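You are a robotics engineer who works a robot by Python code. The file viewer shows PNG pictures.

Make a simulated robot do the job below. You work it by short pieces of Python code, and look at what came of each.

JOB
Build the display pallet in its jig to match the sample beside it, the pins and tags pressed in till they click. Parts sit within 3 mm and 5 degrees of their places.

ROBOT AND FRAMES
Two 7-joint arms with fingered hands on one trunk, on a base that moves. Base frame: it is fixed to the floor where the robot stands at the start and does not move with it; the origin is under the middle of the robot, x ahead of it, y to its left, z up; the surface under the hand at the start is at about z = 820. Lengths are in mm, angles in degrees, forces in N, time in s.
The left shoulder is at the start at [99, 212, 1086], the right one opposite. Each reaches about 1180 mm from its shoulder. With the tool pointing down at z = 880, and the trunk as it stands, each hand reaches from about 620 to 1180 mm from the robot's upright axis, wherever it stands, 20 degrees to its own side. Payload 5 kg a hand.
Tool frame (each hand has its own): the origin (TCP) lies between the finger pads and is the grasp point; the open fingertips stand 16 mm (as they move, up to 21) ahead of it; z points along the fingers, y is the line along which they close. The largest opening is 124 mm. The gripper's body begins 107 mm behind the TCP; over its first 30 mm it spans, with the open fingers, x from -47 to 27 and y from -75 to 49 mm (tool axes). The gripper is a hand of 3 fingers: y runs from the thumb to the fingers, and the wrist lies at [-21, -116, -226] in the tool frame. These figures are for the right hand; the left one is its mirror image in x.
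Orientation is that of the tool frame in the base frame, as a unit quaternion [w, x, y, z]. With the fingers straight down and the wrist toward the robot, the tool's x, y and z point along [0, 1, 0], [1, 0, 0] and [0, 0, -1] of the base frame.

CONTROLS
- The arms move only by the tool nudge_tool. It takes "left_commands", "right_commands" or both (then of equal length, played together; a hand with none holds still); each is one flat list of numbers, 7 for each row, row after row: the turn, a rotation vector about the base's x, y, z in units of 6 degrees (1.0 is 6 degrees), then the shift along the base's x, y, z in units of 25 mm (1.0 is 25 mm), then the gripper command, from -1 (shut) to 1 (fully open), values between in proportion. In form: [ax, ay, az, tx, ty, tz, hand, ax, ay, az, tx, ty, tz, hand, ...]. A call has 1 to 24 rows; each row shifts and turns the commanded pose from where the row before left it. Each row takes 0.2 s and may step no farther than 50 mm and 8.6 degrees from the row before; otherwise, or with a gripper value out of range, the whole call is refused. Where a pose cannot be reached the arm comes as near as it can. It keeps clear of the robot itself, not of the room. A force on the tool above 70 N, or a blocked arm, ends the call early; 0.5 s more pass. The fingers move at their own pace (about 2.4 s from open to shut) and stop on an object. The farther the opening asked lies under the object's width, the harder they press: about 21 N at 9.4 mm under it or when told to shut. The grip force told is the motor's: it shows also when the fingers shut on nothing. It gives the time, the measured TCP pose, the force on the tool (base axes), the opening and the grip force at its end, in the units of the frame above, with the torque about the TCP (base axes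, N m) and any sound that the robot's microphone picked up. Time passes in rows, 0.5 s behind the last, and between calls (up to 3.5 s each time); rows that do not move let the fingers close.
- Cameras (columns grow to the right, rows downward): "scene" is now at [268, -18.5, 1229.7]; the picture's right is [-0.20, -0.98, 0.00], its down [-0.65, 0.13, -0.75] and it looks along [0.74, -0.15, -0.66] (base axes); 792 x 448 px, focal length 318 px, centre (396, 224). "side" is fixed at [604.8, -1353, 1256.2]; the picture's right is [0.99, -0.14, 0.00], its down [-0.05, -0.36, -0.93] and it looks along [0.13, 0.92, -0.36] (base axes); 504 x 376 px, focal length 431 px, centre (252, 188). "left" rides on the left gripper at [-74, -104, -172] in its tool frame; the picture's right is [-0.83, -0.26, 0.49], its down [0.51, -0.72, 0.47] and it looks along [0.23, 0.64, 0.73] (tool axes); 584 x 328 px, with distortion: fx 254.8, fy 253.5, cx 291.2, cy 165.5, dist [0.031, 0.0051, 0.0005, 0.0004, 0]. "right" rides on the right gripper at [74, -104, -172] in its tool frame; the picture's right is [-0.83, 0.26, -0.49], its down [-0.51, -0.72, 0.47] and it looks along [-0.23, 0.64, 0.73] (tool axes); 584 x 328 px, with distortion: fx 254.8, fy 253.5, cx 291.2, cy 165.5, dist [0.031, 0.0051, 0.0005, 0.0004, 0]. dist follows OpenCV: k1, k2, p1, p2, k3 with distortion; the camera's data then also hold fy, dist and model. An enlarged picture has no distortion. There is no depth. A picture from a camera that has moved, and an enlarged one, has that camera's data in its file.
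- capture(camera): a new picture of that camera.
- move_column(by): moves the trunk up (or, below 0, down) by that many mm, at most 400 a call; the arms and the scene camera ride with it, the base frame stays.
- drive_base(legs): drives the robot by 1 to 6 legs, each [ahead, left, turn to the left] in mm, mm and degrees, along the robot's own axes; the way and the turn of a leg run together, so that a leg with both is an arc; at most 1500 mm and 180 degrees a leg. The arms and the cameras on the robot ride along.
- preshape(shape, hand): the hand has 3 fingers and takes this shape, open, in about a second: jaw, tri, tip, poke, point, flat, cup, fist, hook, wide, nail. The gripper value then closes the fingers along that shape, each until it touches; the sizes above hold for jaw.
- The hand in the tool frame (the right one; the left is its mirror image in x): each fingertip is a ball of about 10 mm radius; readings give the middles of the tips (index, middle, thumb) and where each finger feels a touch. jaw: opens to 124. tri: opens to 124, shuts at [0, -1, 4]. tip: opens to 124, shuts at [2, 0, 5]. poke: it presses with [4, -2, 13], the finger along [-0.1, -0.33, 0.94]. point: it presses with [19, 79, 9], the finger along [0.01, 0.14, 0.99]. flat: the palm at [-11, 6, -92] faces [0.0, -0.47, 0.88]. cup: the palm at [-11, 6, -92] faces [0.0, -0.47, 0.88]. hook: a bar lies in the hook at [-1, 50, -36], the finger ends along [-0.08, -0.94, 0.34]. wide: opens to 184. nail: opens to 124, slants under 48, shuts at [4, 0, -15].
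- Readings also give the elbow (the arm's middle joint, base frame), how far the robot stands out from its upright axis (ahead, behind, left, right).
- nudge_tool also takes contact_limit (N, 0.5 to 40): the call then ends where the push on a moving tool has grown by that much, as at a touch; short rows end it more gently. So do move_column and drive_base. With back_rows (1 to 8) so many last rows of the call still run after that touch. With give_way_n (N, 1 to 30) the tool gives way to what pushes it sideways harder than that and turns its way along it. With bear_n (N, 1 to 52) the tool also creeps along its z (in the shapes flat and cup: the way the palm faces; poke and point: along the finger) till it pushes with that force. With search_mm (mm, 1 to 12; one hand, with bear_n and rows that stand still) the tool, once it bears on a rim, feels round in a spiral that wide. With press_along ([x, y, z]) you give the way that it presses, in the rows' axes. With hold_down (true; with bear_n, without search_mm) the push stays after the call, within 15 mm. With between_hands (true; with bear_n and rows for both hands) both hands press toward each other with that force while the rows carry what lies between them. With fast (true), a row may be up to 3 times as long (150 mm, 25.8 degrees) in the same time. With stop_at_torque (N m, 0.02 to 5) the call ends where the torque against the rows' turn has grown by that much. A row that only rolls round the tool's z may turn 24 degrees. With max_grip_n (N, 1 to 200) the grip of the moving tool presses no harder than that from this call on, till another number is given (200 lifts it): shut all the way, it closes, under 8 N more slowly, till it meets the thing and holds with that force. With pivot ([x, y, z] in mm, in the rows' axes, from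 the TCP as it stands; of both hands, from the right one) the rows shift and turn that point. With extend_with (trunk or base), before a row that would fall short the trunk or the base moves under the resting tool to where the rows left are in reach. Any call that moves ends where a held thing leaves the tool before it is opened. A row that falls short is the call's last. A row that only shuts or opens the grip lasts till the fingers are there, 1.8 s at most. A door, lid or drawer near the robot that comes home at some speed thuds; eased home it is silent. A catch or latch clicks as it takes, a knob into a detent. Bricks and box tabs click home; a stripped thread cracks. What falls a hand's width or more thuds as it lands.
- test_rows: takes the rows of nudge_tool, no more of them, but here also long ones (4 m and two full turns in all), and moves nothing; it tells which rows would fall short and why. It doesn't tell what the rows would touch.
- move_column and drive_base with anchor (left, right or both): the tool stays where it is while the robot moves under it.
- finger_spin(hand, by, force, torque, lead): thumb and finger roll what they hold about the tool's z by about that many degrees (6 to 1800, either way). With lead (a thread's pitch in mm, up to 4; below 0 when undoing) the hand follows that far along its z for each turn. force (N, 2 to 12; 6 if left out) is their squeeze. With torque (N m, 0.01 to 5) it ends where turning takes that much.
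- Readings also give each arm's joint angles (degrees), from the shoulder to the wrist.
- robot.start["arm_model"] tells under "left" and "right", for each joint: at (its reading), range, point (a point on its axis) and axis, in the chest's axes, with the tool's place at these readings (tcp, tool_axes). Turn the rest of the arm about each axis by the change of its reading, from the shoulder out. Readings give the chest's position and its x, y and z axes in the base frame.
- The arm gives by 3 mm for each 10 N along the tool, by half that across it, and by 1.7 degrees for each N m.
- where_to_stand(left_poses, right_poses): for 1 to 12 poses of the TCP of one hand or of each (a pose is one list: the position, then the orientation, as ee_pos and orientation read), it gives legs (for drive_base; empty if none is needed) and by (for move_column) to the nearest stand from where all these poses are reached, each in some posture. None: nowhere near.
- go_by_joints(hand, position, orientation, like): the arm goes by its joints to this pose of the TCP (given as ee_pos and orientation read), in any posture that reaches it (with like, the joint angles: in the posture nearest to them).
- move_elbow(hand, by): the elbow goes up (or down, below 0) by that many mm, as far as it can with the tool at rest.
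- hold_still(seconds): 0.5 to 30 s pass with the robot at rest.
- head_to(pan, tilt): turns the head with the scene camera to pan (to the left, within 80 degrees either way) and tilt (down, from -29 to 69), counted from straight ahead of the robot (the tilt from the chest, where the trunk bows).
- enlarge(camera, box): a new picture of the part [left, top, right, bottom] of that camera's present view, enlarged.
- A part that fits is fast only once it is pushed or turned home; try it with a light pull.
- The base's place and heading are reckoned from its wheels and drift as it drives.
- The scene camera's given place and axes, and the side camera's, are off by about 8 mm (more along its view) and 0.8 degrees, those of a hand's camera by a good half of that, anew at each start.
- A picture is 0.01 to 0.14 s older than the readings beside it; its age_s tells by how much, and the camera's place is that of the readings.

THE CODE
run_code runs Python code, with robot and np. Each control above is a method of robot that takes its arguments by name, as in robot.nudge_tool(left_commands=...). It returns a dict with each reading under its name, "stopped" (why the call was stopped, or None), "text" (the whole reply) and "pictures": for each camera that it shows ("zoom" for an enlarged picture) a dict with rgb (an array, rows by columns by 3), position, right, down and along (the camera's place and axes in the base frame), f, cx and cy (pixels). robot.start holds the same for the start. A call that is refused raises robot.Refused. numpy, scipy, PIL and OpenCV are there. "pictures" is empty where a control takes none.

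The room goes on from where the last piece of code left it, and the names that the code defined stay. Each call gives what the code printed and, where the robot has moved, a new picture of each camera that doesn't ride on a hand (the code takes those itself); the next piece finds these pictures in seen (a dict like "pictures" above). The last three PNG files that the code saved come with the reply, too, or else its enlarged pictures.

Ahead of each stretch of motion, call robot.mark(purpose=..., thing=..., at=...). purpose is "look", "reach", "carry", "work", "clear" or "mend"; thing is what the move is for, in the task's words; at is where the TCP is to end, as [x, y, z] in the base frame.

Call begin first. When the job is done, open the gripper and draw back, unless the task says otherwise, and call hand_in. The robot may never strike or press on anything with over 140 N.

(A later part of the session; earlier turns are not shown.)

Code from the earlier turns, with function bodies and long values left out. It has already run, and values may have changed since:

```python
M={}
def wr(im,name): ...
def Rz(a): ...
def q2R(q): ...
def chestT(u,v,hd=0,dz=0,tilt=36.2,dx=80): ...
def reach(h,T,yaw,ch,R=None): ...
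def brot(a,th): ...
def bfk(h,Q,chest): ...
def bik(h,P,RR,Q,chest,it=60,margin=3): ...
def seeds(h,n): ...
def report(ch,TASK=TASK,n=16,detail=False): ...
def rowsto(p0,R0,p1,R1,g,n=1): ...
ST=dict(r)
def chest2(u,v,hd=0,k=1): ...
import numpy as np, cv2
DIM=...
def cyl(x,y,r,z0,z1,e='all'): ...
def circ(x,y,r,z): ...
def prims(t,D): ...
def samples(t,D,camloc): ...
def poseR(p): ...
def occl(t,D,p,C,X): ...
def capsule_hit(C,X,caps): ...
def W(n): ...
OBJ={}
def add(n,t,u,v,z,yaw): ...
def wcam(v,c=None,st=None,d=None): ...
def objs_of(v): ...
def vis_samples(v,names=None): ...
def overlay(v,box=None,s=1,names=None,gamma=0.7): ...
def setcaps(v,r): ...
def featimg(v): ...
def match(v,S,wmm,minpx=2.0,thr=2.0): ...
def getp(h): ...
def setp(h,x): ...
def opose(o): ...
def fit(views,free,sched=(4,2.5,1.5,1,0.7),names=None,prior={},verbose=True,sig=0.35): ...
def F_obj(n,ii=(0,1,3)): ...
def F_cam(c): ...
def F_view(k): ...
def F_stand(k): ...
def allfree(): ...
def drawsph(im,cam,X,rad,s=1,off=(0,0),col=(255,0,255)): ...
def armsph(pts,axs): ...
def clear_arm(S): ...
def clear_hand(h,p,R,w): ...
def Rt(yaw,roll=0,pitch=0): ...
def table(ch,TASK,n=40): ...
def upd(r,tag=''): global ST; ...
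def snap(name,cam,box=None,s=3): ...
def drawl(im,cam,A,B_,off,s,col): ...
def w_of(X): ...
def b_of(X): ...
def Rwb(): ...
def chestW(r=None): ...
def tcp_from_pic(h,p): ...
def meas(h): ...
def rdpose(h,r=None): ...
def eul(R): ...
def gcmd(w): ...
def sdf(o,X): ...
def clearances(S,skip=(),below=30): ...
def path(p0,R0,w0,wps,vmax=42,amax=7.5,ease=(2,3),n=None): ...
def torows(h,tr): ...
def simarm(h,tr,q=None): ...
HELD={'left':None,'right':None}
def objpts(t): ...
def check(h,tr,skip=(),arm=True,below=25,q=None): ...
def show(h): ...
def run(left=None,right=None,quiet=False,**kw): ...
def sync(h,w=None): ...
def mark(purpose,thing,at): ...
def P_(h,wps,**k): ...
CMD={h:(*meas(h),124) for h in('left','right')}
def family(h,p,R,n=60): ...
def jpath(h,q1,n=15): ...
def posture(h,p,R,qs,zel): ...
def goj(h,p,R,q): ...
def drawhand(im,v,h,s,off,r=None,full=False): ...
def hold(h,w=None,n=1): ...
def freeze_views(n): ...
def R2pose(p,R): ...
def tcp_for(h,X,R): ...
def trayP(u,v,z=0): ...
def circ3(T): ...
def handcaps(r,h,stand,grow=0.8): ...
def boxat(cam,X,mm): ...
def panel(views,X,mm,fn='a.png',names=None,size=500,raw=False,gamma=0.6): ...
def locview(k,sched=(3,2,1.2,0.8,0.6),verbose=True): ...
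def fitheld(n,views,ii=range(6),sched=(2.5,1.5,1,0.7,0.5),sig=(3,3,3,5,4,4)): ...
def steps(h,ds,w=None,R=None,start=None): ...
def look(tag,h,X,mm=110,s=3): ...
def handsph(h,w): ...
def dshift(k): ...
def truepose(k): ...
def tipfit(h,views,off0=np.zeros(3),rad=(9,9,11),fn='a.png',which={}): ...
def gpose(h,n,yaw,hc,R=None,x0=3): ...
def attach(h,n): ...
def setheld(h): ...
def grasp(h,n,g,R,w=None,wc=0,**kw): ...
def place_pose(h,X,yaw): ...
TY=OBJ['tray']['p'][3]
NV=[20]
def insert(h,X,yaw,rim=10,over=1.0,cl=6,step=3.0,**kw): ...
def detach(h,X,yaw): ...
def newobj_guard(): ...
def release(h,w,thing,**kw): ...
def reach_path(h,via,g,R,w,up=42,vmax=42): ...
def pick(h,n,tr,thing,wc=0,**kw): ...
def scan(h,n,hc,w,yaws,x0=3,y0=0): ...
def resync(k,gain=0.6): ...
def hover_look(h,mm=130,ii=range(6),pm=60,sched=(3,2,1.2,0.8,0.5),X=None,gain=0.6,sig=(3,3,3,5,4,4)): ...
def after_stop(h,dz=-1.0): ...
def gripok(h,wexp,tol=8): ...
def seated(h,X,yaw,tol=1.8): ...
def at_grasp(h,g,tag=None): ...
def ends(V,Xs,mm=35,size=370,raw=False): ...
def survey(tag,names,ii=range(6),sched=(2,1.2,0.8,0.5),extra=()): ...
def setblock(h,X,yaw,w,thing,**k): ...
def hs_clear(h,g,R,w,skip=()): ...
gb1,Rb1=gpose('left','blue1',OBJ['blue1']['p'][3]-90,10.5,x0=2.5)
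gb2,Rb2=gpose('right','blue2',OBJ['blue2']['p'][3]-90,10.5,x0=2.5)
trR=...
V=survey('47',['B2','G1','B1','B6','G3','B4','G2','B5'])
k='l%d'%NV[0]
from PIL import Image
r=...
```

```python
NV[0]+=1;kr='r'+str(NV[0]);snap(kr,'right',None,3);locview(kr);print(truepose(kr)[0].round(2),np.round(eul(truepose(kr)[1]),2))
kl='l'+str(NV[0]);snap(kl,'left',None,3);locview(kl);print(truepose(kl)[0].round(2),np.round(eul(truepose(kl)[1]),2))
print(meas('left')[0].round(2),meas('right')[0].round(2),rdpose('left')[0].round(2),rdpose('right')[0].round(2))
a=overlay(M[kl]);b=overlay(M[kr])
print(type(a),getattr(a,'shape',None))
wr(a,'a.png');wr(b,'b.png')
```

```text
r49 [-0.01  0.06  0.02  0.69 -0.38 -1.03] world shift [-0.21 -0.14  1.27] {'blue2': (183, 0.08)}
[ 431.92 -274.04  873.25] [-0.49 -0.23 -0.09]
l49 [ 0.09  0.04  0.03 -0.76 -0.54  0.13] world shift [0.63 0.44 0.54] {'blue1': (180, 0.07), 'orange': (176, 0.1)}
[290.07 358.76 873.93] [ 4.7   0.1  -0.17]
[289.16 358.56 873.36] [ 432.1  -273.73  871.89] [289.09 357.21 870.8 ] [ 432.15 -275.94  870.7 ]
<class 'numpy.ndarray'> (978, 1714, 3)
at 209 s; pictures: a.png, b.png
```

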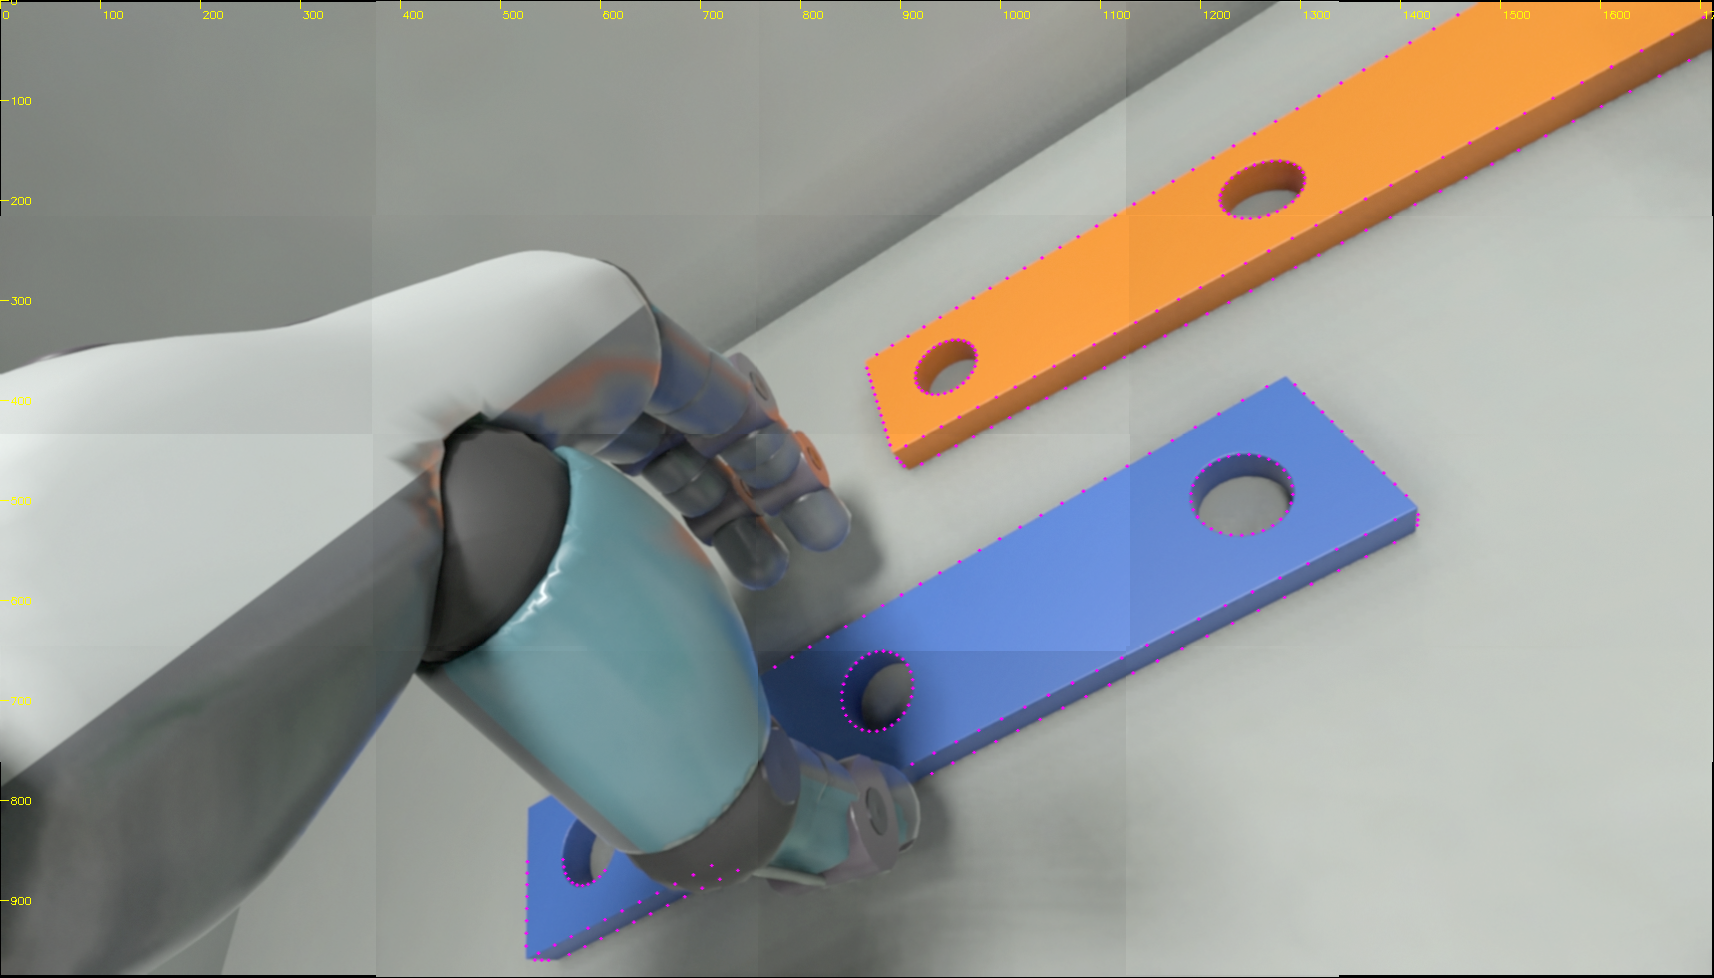

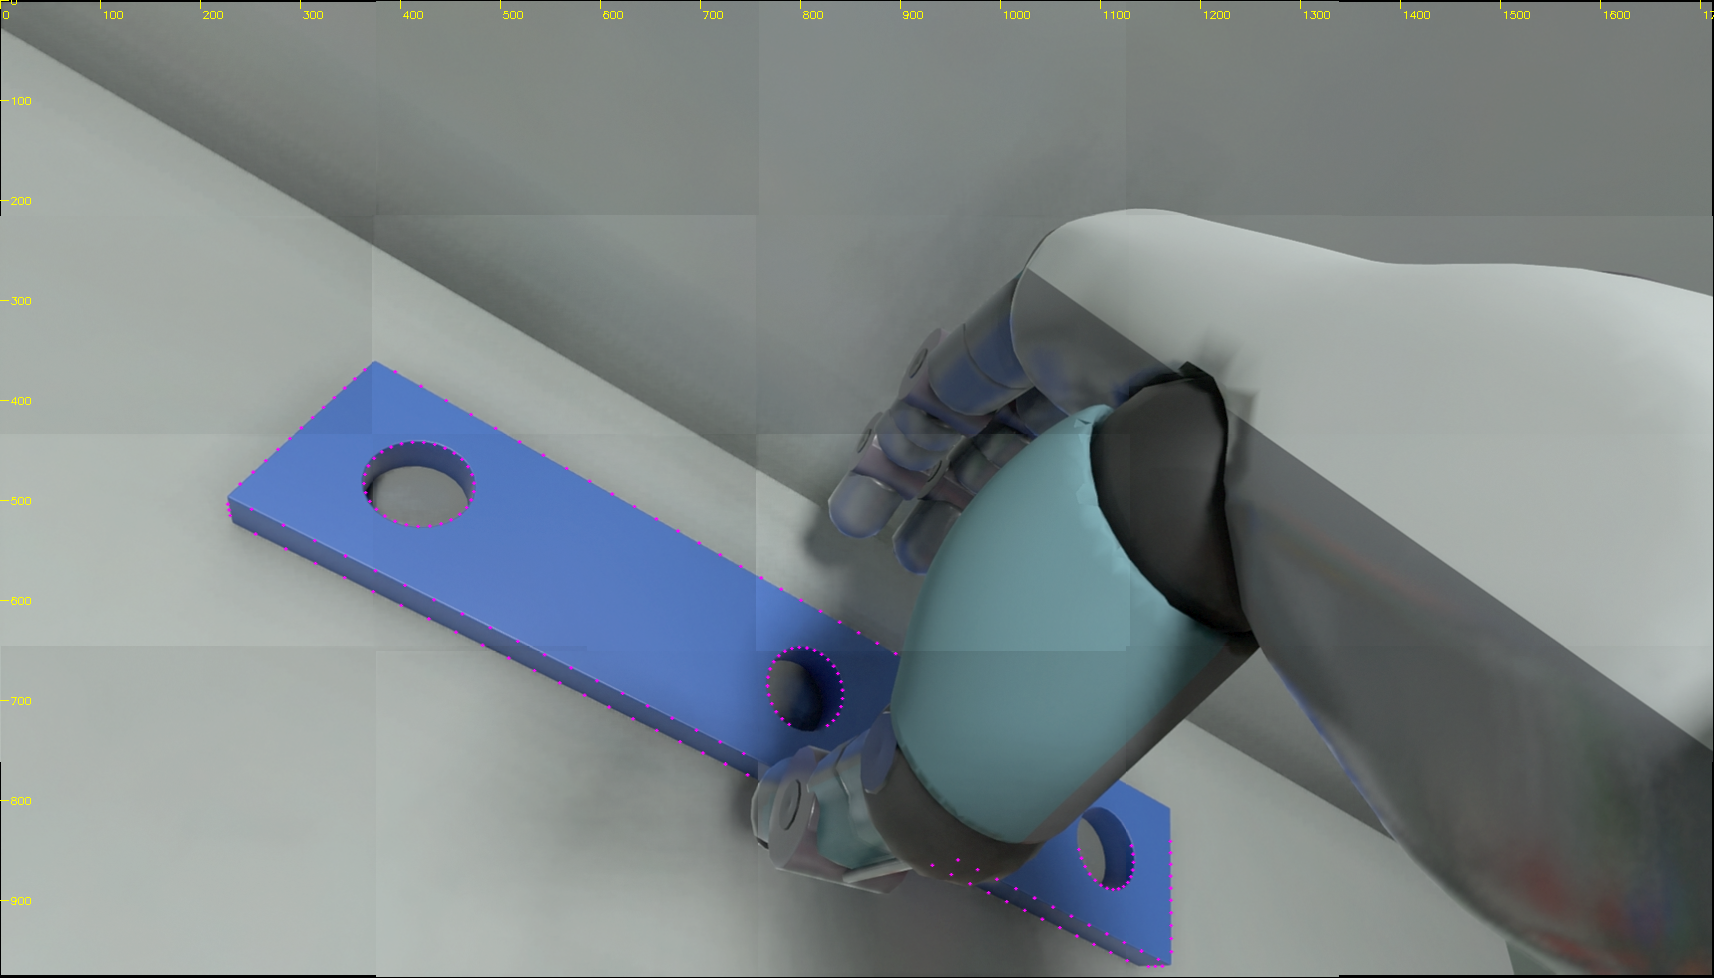

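```python
resync(kr,0.6)
def down_to(h,g,R,z,fr=(0.33,0.6,0.8,0.92,1.0)):
    p0,R0,w=CMD[h];e=np.r_[g[:2],z]
    return [(np.r_[p0[:2]+(e[:2]-p0[:2])*min(1,f*1.7),p0[2]+(z-p0[2])*f],R,w) for f in fr]
trl=down_to('left',gb1,Rb1,837.0);trr=down_to('right',gb2,Rb2,837.0)
mark('reach','blue planks',gb1)
r=run(left=trl,right=trr,contact_limit=4)
for h in('left','right'): print(h,meas(h)[0].round(2),rdpose(h)[0].round(2),ST[h+'_wrist_force'],ST[h+'_fingertips'])
kl=at_grasp('left',gb1) if False else None
NV[0]+=1
for h,g in(('left',gb1),('right',gb2)):
    k=h[0]+str(NV[0]);snap(k,h,None,3);locview(k);print(h,(truepose(k)[0]-g).round(2),np.round(eul(truepose(k)[1]),2),truepose(k)[0][2]-DIM['zt'])
```

```text
true-cmd [0.41 2.32 0.17] [-0.23 -0.09  0.34]
  + {'left_touch': [None, [10.0, 41.4, 15.1], None], 'right_touch': [None, [-12.6, 41.8, 16.7], [5.8, -50.1, 15.6]], "left joints allow a turn about the tool's z of": [180.0, -150.0], "right joints allow a turn about the tool's z of": [100.0, -70.0]}
left t=210.9 at [291.04 359.37 838.69] [ 4.82  0.04 -0.32] cam-cmd [-0.1  -1.2   1.69] [ 0.07 -0.31  0.11] rd-cmd [-1.2 -2.2 -1.1]
   F [ 1.  -0.1  0.5] T [-0.01 -0.01 -0.05] w 65.8 gf 0.1 tips [[-9.0, 43.2, 4.3], [16.2, 43.7, 4.1], [0.0, -43.9, 2.9]] q [88.3, 58.9, -82.8, 91.3, 47.5, -49.4, 51.8] elbow [-206.  576. 1174.] chest z 1291.5
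right t=210.9 at [ 431.65 -278.91  838.63] [-1.02  0.21 -0.26] cam-cmd [ 0.13 -2.56  1.63] [ 0.21 -0.27 -0.19] rd-cmd [ 1.2 -2.7 -1.3]
   F [-0.3  0.   3.5] T [-0.03 -0.03  0.01] w 66.6 gf 0.1 tips [[9.4, 43.2, 5.1], [-14.5, 43.4, 5.4], [0.0, -45.1, 2.5]] q [101.4, 35.9, -98.6, 67.0, 58.5, -43.3, 49.4] elbow [ -60. -493. 1195.] chest z 1291.5
left [291.04 359.37 838.69] [289.99 358.4  835.9 ] [1.0, -0.3, 0.5] [[-9.0, 43.2, 4.3], [16.2, 43.7, 4.1], [0.0, -43.9, 2.9]]
right [ 431.65 -278.91  838.63] [ 432.74 -279.08  835.7 ] [-0.3, 0.1, 3.5] [[9.4, 43.2, 5.1], [-14.5, 43.4, 5.4], [0.0, -45.1, 2.5]]
l50 [ 0.    0.07  0.16 -0.16  0.21  0.07] world shift [-0.08  0.25 -0.07] {'blue1': (179, 0.08), 'orange': (158, 0.09)}
left [-0.19 -1.07  0.48] [ 4.67  0.1  -0.25] 15.682353205465347
r50 [ 0.02 -0.05  0.06 -0.39 -0.57  0.33] world shift [ 0.53  0.53 -0.16] {'blue2': (173, 0.07)}
right [ 0.68 -1.82  0.31] [-1.04  0.3  -0.27] 15.506504075437988
at 211 s; pictures: scene, side, 1441_zoom.png, 1442_zoom.png, 1443_zoom.png
```

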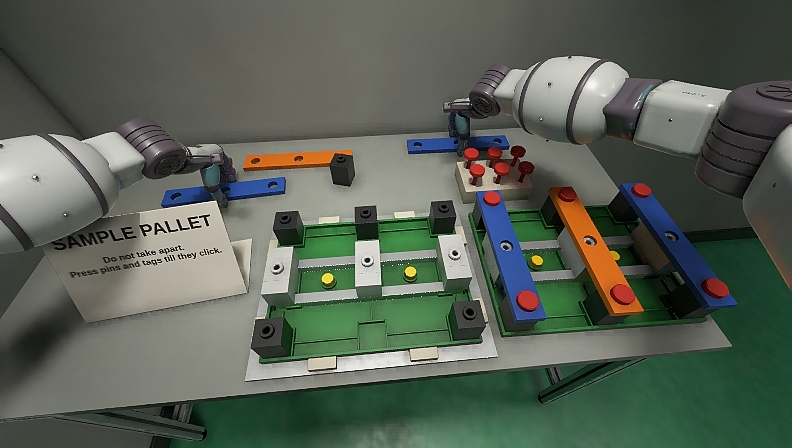

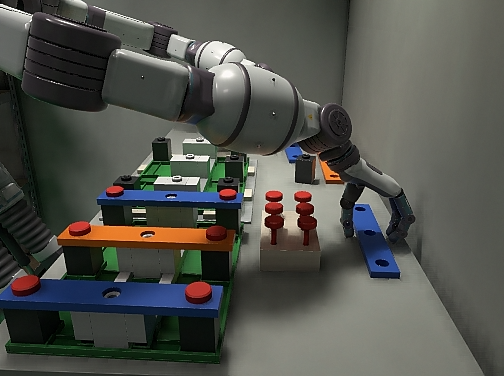

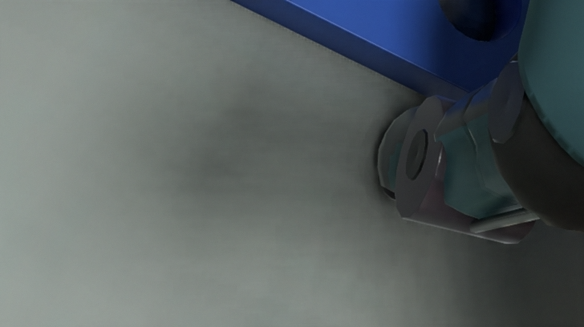

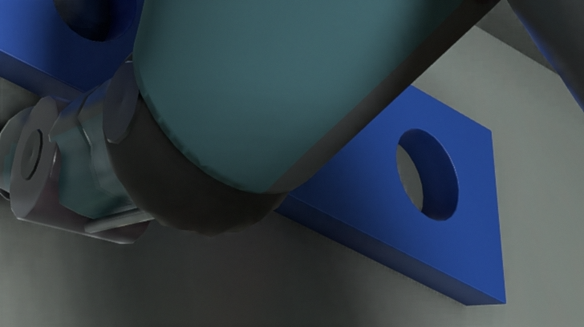

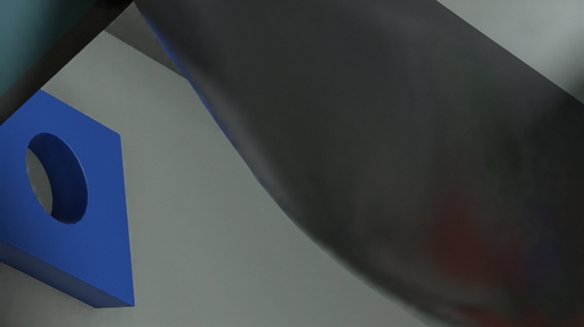

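```python
r=run(left=hold('left',0),right=hold('right',0))
NV[0]+=1;KK={}
for h,n in(('left','blue1'),('right','blue2')):
    print(h,ST.get(h+'_touch'))
    k=h[0]+str(NV[0]);snap(k,h,None,3);KK[h]=k
    st=fit([k],F_obj(n,(0,1,3)),(3,2,1,0.6),names=[n],verbose=False);print(n,OBJ[n]['p'].round(2),st)
wr(overlay(M[KK['left']]),'a.png');wr(overlay(M[KK['right']]),'b.png')
```

```text
+ {'left_mean force': [0.34, -0.13, 0.56], 'left_touch': [[-9.4, 24.5, 4.9], [12.3, 28.5, 10.8], [0.3, -26.8, 2.6]], 'right_mean force': [-0.7, 0.24, 4.02], 'right_touch': [[11.4, 31.1, 11.7], None, [4.9, -44.7, 15.2]], "left joints allow a turn about the tool's z of": [180.0, -150.0], "right joints allow a turn about the tool's z of": [100.0, -70.0]}
left t=211.8 at [291.19 359.67 838.72] [ 4.84  0.05 -0.32] cam-cmd [ 0.05 -0.9   1.72] [ 0.08 -0.32  0.13] rd-cmd [-1.2 -1.8 -1.1]
   F [0.4 0.1 0.8] T [-0.01 -0.01 -0.03] w 50.5 gf 2.9 tips [[-9.0, 33.5, 5.0], [16.7, 34.0, 4.7], [0.4, -36.6, 2.1]] q [88.3, 59.0, -82.8, 91.3, 47.5, -49.4, 51.9] elbow [-206.  576. 1174.] chest z 1291.4
right t=211.8 at [ 431.62 -277.59  838.29] [-0.94  0.33  0.11] cam-cmd [ 0.1  -1.24  1.29] [ 0.34  0.11 -0.11] rd-cmd [ 0.9 -2.7 -1.2]
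   F [-0.2 -0.2  3.7] T [ 0.02  0.1  -0.03] w 52.2 gf 0.0 tips [[9.5, 33.1, 4.3], [-14.7, 34.1, 4.7], [-0.3, -38.9, 3.7]] q [101.5, 35.9, -98.6, 66.8, 59.0, -43.5, 49.0] elbow [ -60. -493. 1195.] chest z 1291.4
left [[-9.4, 24.5, 4.9], [12.3, 28.5, 10.8], [0.3, -26.8, 2.6]]
blue1 [290.53 362.81 822.88  94.78   0.     0.  ] {('l51', 'blue1'): (177, 178, 0.04322690158457583)}
right [[11.4, 31.1, 11.7], None, [4.9, -44.7, 15.2]]
blue2 [ 430.03 -278.36  822.88   89.39    0.      0.  ] {('r51', 'blue2'): (179, 179, 0.12087324713032828)}
at 212 s; pictures: scene, side, a.png, b.png
```

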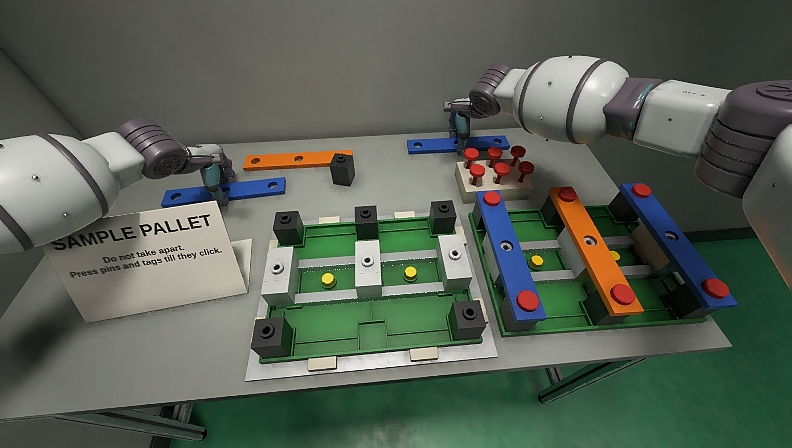

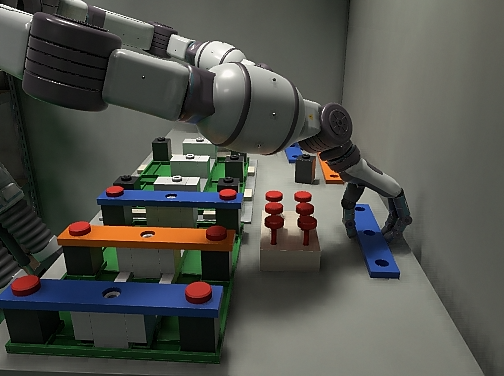

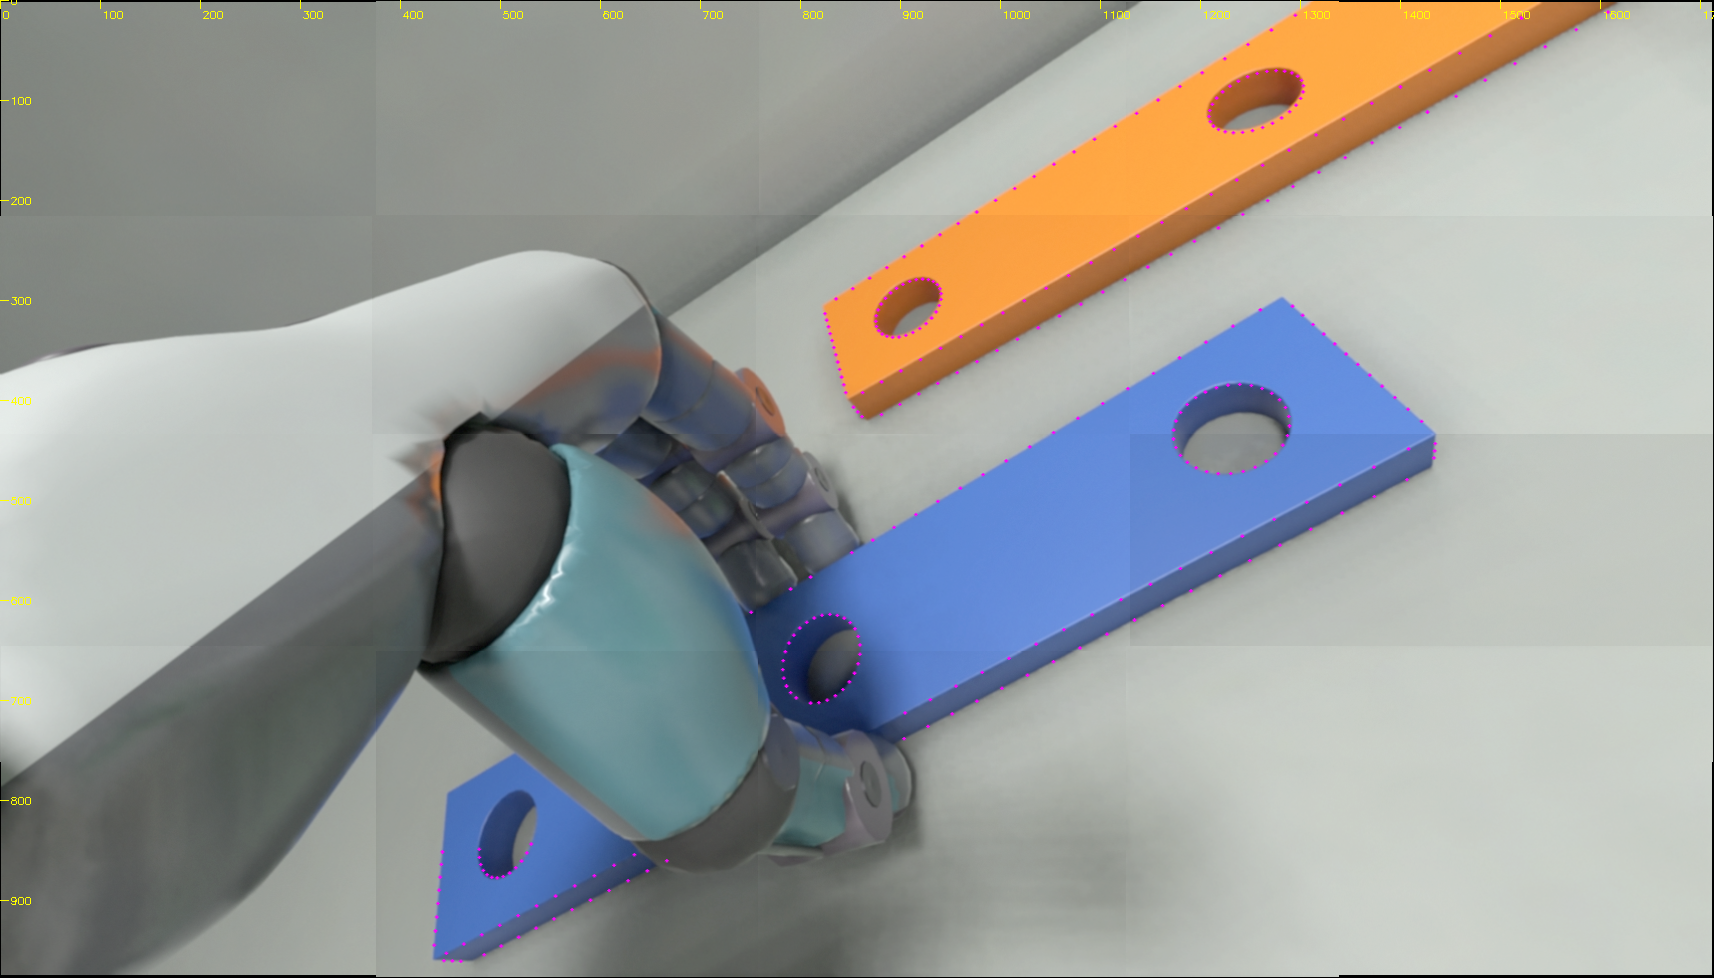

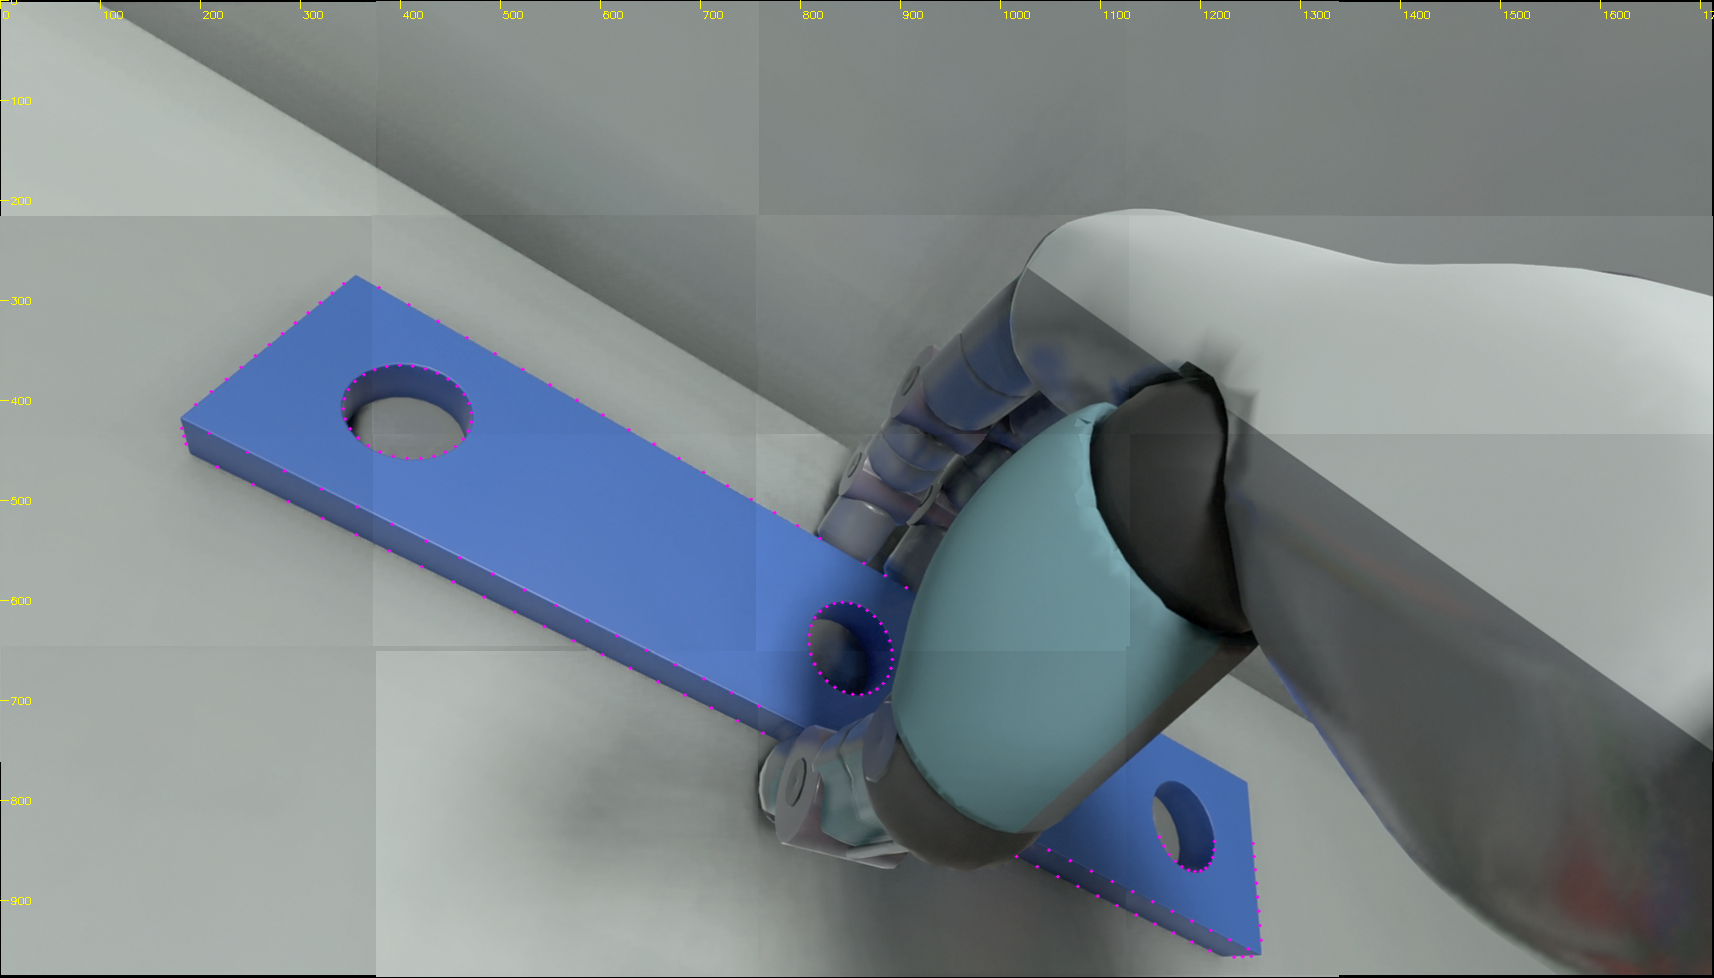

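```python
r=run(left=hold('left',0,3),right=hold('right',0,3))
for h in('left','right'): print(h,ST.get(h+'_touch'))
```

```text
+ {'left_mean force': [-0.2, 0.31, 0.58], 'left_touch': [[-9.0, 25.2, 6.4], [15.7, 25.5, 5.0], [-0.2, -28.1, 4.2]], 'right_mean force': [-0.61, 0.01, 3.15], 'right_touch': [[8.5, 24.0, 6.5], [-16.0, 22.8, 4.7], [-0.3, -30.2, 5.3]], "left joints allow a turn about the tool's z of": [180.0, -150.0], "right joints allow a turn about the tool's z of": [100.0, -70.0]}
left t=212.7 at [290.92 359.65 838.75] [ 4.87 -0.   -0.21] cam-cmd [-0.22 -0.92  1.75] [ 0.02 -0.21  0.16] rd-cmd [-1.3 -1.8 -1. ]
   F [-1.  -0.7  0.9] T [-0.01  0.04  0.04] w 44.7 gf 21.6 tips [[-9.2, 32.2, 4.8], [15.9, 31.5, 5.4], [0.0, -35.1, 3.5]] q [88.4, 59.0, -82.8, 91.3, 47.7, -49.4, 51.8] elbow [-206.  576. 1174.] chest z 1291.4
right t=212.7 at [ 431.96 -277.15  837.87] [-0.89  0.37 -0.07] cam-cmd [ 0.44 -0.8   0.87] [ 0.37 -0.07 -0.06] rd-cmd [ 1.2 -2.4 -1.2]
   F [-1.   0.3  3.2] T [ 0.08 -0.    0.04] w 44.6 gf 21.5 tips [[8.3, 30.0, 4.5], [-16.4, 30.8, 5.4], [0.2, -36.4, 3.5]] q [101.4, 35.9, -98.6, 66.9, 58.8, -43.4, 49.1] elbow [ -60. -493. 1195.] chest z 1291.4
left [[-9.0, 25.2, 6.4], [15.7, 25.5, 5.0], [-0.2, -28.1, 4.2]]
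right [[8.5, 24.0, 6.5], [-16.0, 22.8, 4.7], [-0.3, -30.2, 5.3]]
at 213 s; pictures: scene, side
```

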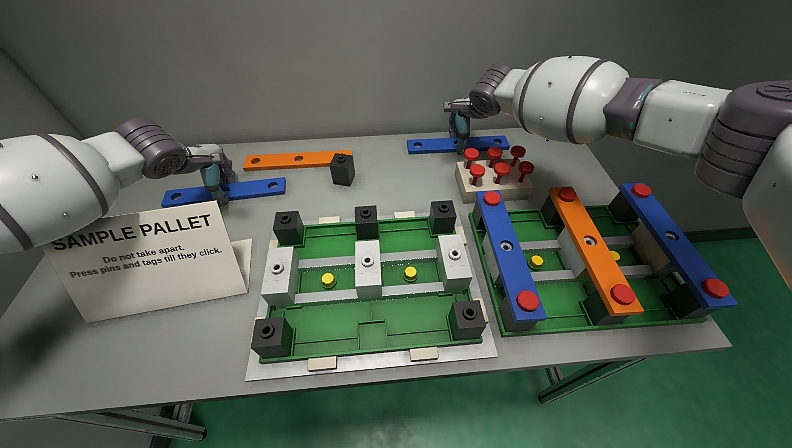

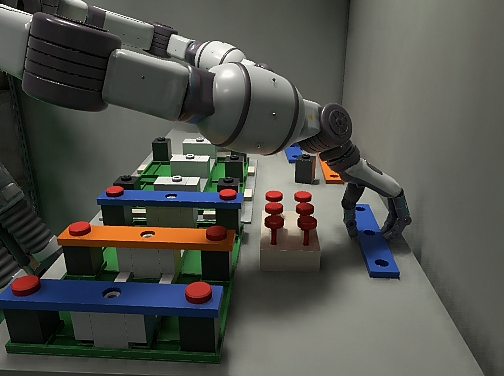

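```python
def attach_cam(h,n,ii=(0,1,3)):
    NV[0]+=1;k=h[0]+str(NV[0]);snap(k,h,None,3)
    freeze_views(n)
    st=fit([k],F_obj(n,ii),(3,2,1,0.6),names=[n],verbose=False)
    p,R=truepose(k);o=OBJ[n];o['on']=False;o['held']=True
    M[k].setdefault('objs',{})[n]=dict(t=o['t'],p=o['p'].copy(),skip=True)
    HELD[h]=dict(n=n,p=R.T@(o['p'][:3]-p),R=R.T@poseR(o['p']));print('held',n,HELD[h]['p'].round(2),o['p'].round(2),st);return k
attach_cam('left','blue1');attach_cam('right','blue2')
ZS=904.2
XL=np.r_[trayP(0,170.2)[:2],ZS];XR=np.r_[trayP(0,-169.9)[:2],ZS]
ppl,Rpl=place_pose('left',XL,TY);ppr,Rpr=place_pose('right',XR,TY+180)
print(ppl.round(1),np.round(eul(Rpl),1),ppr.round(1),np.round(eul(Rpr),1))
pl,Rl,_=CMD['left'];pr,Rr,_=CMD['right']
trl=P_('left',[(pl+[0,0,45],Rl,0),(np.array([280,310,945.]),Rt(-12),0),(np.array([190,195,955.]),Rt(-62),0),(np.array([50,170,950.]),Rt(-88),0),(ppl+[0,0,20],Rpl,0)],n=20)
trr=P_('right',[(pr+[0,0,70],Rr,0),(np.array([405,-272,962.]),Rt(3),0),(np.array([220,-210,965.]),Rt(50),0),(np.array([50,-174,955.]),Rt(86),0),(ppr+[0,0,20],Rpr,0)],n=20)
for h,tr in(('left',trl),('right',trr)):
    print(np.array([np.r_[t[0],eul(t[1])[0]] for t in tr]).round(0).tolist());check(h,tr)
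```

```text
held blue1 [ 3.18 -0.19 15.87] [290.53 362.81 822.88  94.78   0.     0.  ] {('l52', 'blue1'): (171, 174, 0.22365990705020836)}
held blue2 [-1.34 -1.92 14.98] [ 430.03 -278.36  822.88   89.39    0.      0.  ] {('r53', 'blue2'): (159, 172, 0.1834152435732822)}
[ -2.4 168.7 920.1] [-89.7  -0.   -0.2] [   0.6 -169.3  919.2] [89.9  0.4 -0.1]
[[291.0, 361.0, 846.0, 5.0], [291.0, 361.0, 874.0, 5.0], [289.0, 351.0, 909.0, 2.0], [285.0, 330.0, 933.0, -5.0], [280.0, 311.0, 945.0, -12.0], [273.0, 293.0, 948.0, -18.0], [264.0, 276.0, 950.0, -25.0], [254.0, 259.0, 951.0, -31.0], [243.0, 243.0, 953.0, -38.0], [231.0, 228.0, 954.0, -45.0], [217.0, 214.0, 954.0, -51.0], [202.0, 201.0, 955.0, -58.0], [181.0, 192.0, 955.0, -65.0], [156.0, 185.0, 955.0, -71.0], [125.0, 179.0, 954.0, -78.0], [89.0, 173.0, 952.0, -84.0], [52.0, 170.0, 950.0, -88.0], [22.0, 169.0, 946.0, -89.0], [4.0, 169.0, 942.0, -90.0], [-2.0, 169.0, 940.0, -90.0]]
left 20 rows; hand {'table': 1.9, 'G1': 21.8, 'sign': 22.6} end width 44
  held {'table': 1.2, 'B1': 18.1, 'B2': 19.6, 'G1': 19.9}
  arm {'sign': 25.6} err 0.0 q [ 91.  69. -81. 123. 103. -56. -45.] elbow [-270.  618. 1214.]
  other arm 330
  test: every row is in reach
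[[432.0, -276.0, 846.0, -1.0], [432.0, -276.0, 875.0, -1.0], [431.0, -276.0, 912.0, -1.0], [420.0, -275.0, 948.0, 1.0], [391.0, -268.0, 963.0, 6.0], [363.0, -259.0, 964.0, 13.0], [338.0, -250.0, 964.0, 19.0], [313.0, -241.0, 964.0, 26.0], [288.0, -232.0, 965.0, 33.0], [263.0, -223.0, 965.0, 39.0], [236.0, -214.0, 965.0, 46.0], [208.0, -207.0, 965.0, 53.0], [180.0, -200.0, 964.0, 60.0], [152.0, -193.0, 963.0, 66.0], [123.0, -187.0, 962.0, 73.0], [91.0, -180.0, 959.0, 80.0], [54.0, -174.0, 956.0, 86.0], [24.0, -171.0, 949.0, 89.0], [6.0, -170.0, 942.0, 90.0], [1.0, -169.0, 939.0, 90.0]]
right 20 rows; hand {'table': 1.9, 'wall': 18.2, 'G2': 20.8} end width 44
  held {'table': 1.3, 'B5': 19.6, 'G2': 19.7, 'B4': 19.8}
  arm {} err 0.1 q [104.  63. -96. 124. 101. -49. -38.] elbow [-214. -652. 1243.]
  other arm 379
  test: every row is in reach
at 213 s; pictures: scene, side, 1522_zoom.png, 1523_zoom.png, 1524_zoom.png
```

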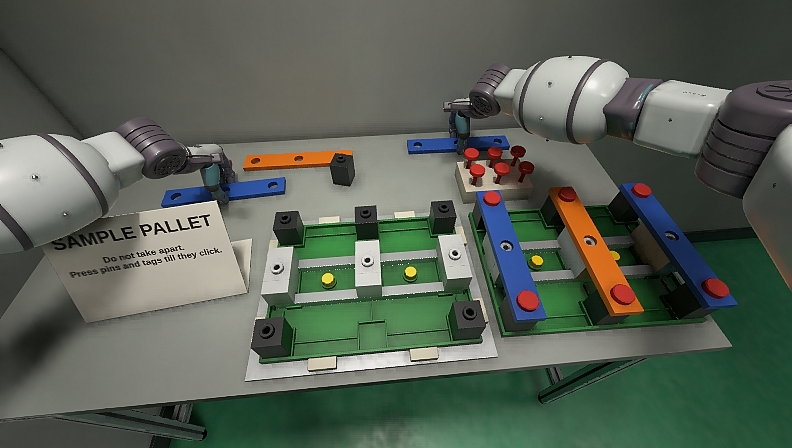

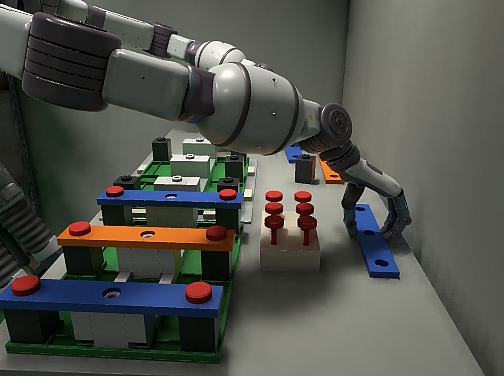

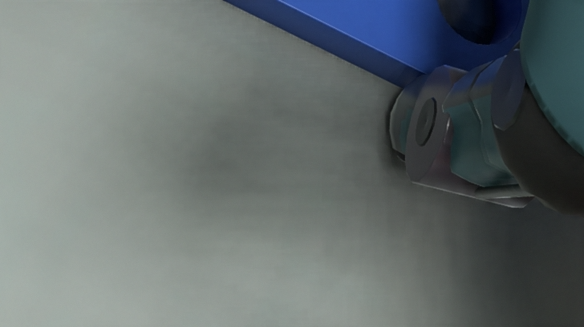

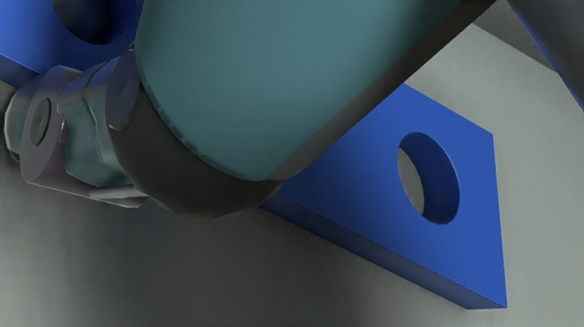

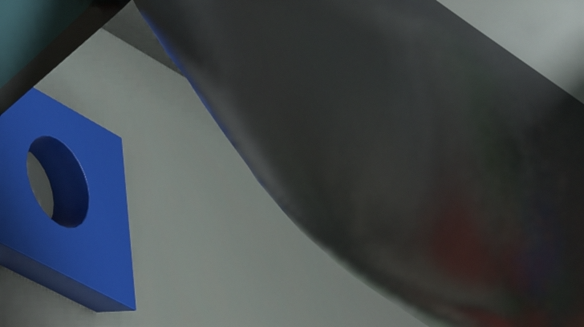

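```python
mark('carry','blue planks',ppl)
r=run(left=trl,right=trr)
for h in('left','right'): print(h,ST.get(h+'_touch'))
def plank_look(h,X,gain=0.6):
    Xs=np.array([X+Rz(TY)@[s*135,0,20] for s in(-1,1)])
    return hover_look(h,mm=50,X=Xs,sched=(6,4,2.5,1.5,1,0.6),gain=gain),Xs
Vl,Xsl=plank_look('left',XL);print(OBJ['blue1']['p'].round(2),XL.round(2))
Vr,Xsr=plank_look('right',XR);print(OBJ['blue2']['p'].round(2),XR.round(2))
wr(ends(Vl,Xsl,50,420),'a.png');wr(ends(Vr,Xsr,50,420),'b.png')
```

```text
+ {'left_touch': [[-8.9, 25.0, 5.3], [15.7, 24.9, 5.2], [0.3, -27.2, 4.3]], 'right_touch': [[8.2, 23.4, 4.1], [-16.2, 24.5, 4.9], [-0.7, -27.1, 4.1]], "left joints allow a turn about the tool's z of": [160.0, -170.0], "right joints allow a turn about the tool's z of": [170.0, -170.0]}
left t=217.3 at [ -4.56 167.11 939.41] [-89.86   0.01  -0.41] cam-cmd [-2.21 -1.61 -0.65] [-0.19 -0.01 -0.12] rd-cmd [-2.3 -2.  -2.8]
   F [-0.1 -0.5 -1.7] T [ 0.04  0.03 -0.01] w 44.8 gf 20.6 tips [[-9.2, 32.2, 4.8], [15.9, 31.5, 5.4], [0.0, -35.1, 3.5]] q [89.9, 69.5, -80.2, 123.5, 102.5, -55.6, -45.2] elbow [-271.  620. 1213.] chest z 1292.5
right t=217.3 at [  -0.82 -170.07  939.59] [89.65  0.52  0.09] cam-cmd [-1.46 -0.74  0.4 ] [-0.16  0.15 -0.24] rd-cmd [ 0.3 -1.6 -2.6]
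   F [-0.3 -0.6 -1.3] T [-0.01  0.02 -0.03] w 43.7 gf 20.8 tips [[8.3, 30.0, 4.5], [-16.4, 30.8, 5.4], [-1.0, -37.1, 3.2]] q [103.4, 63.3, -95.6, 123.7, 100.8, -49.5, -37.7] elbow [-216. -653. 1240.] chest z 1292.5
left [[-8.9, 25.0, 5.3], [15.7, 24.9, 5.2], [0.3, -27.2, 4.3]]
right [[8.2, 23.4, 4.1], [-16.2, 24.5, 4.9], [-0.7, -27.1, 4.1]]
l54 [-0.06  0.03 -0.01  0.33  0.53 -1.28] world shift [-0.3   1.29  0.51] {'tray': (521, 0.24), 'B1': (44, 0.08), 'B2': (44, 0.05), 'B3': (47, 0.24), 'B5': (91, 0.51), 'G1': (64, 0.26), 'G2': (127, 0.49), 'G3': (91, 0.29), 'orange': (57, 0.21), 'rail2': (50, 0.29), 'sP1': (24, 0.28), 'sP2': (59, 0.62)}
true-cmd [-2.5  -0.09 -0.28] [-0.12  0.   -0.1 ]
obj blue1 -1.68(0.08) 169.04(0.09) 923.96(0.08) 0.11(0.04) 0.01(0.23) -0.12(0.04)
{'l54': (177, 180, 0.11), 'sc54': (186, 187, 0.14), 'sd54': (145, 145, 0.12)}
in hand [ 3.18 -0.49 15.82]
[ -1.68 169.04 923.96   0.11   0.01  -0.12] [  0.83 168.86 904.2 ]
r55 [-0.08 -0.04 -0.01  1.78  0.86  0.7 ] world shift [ 2.08  0.27 -0.06] {'tray': (523, 0.23), 'B1': (84, 0.15), 'B4': (44, 0.07), 'B5': (44, 0.1), 'G1': (111, 0.3), 'G2': (47, 0.3), 'G3': (92, 0.08), 'rail2': (50, 0.13)}
true-cmd [ 0.64 -0.73  0.19] [-0.25  0.15 -0.25]
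obj blue2 2.61(0.08) -171.71(0.08) 923.63(0.07) 180.05(0.04) 0.47(0.21) 0.56(0.04)
{'r55': (167, 167, 0.12), 'sc55': (169, 169, 0.1), 'sd55': (223, 224, 0.09)}
in hand [-1.49 -1.59 15.74]
[   2.61 -171.71  923.63  180.05    0.47    0.56] [   1.87 -171.23  904.2 ]
at 217 s; pictures: scene, side, a.png, b.png
```

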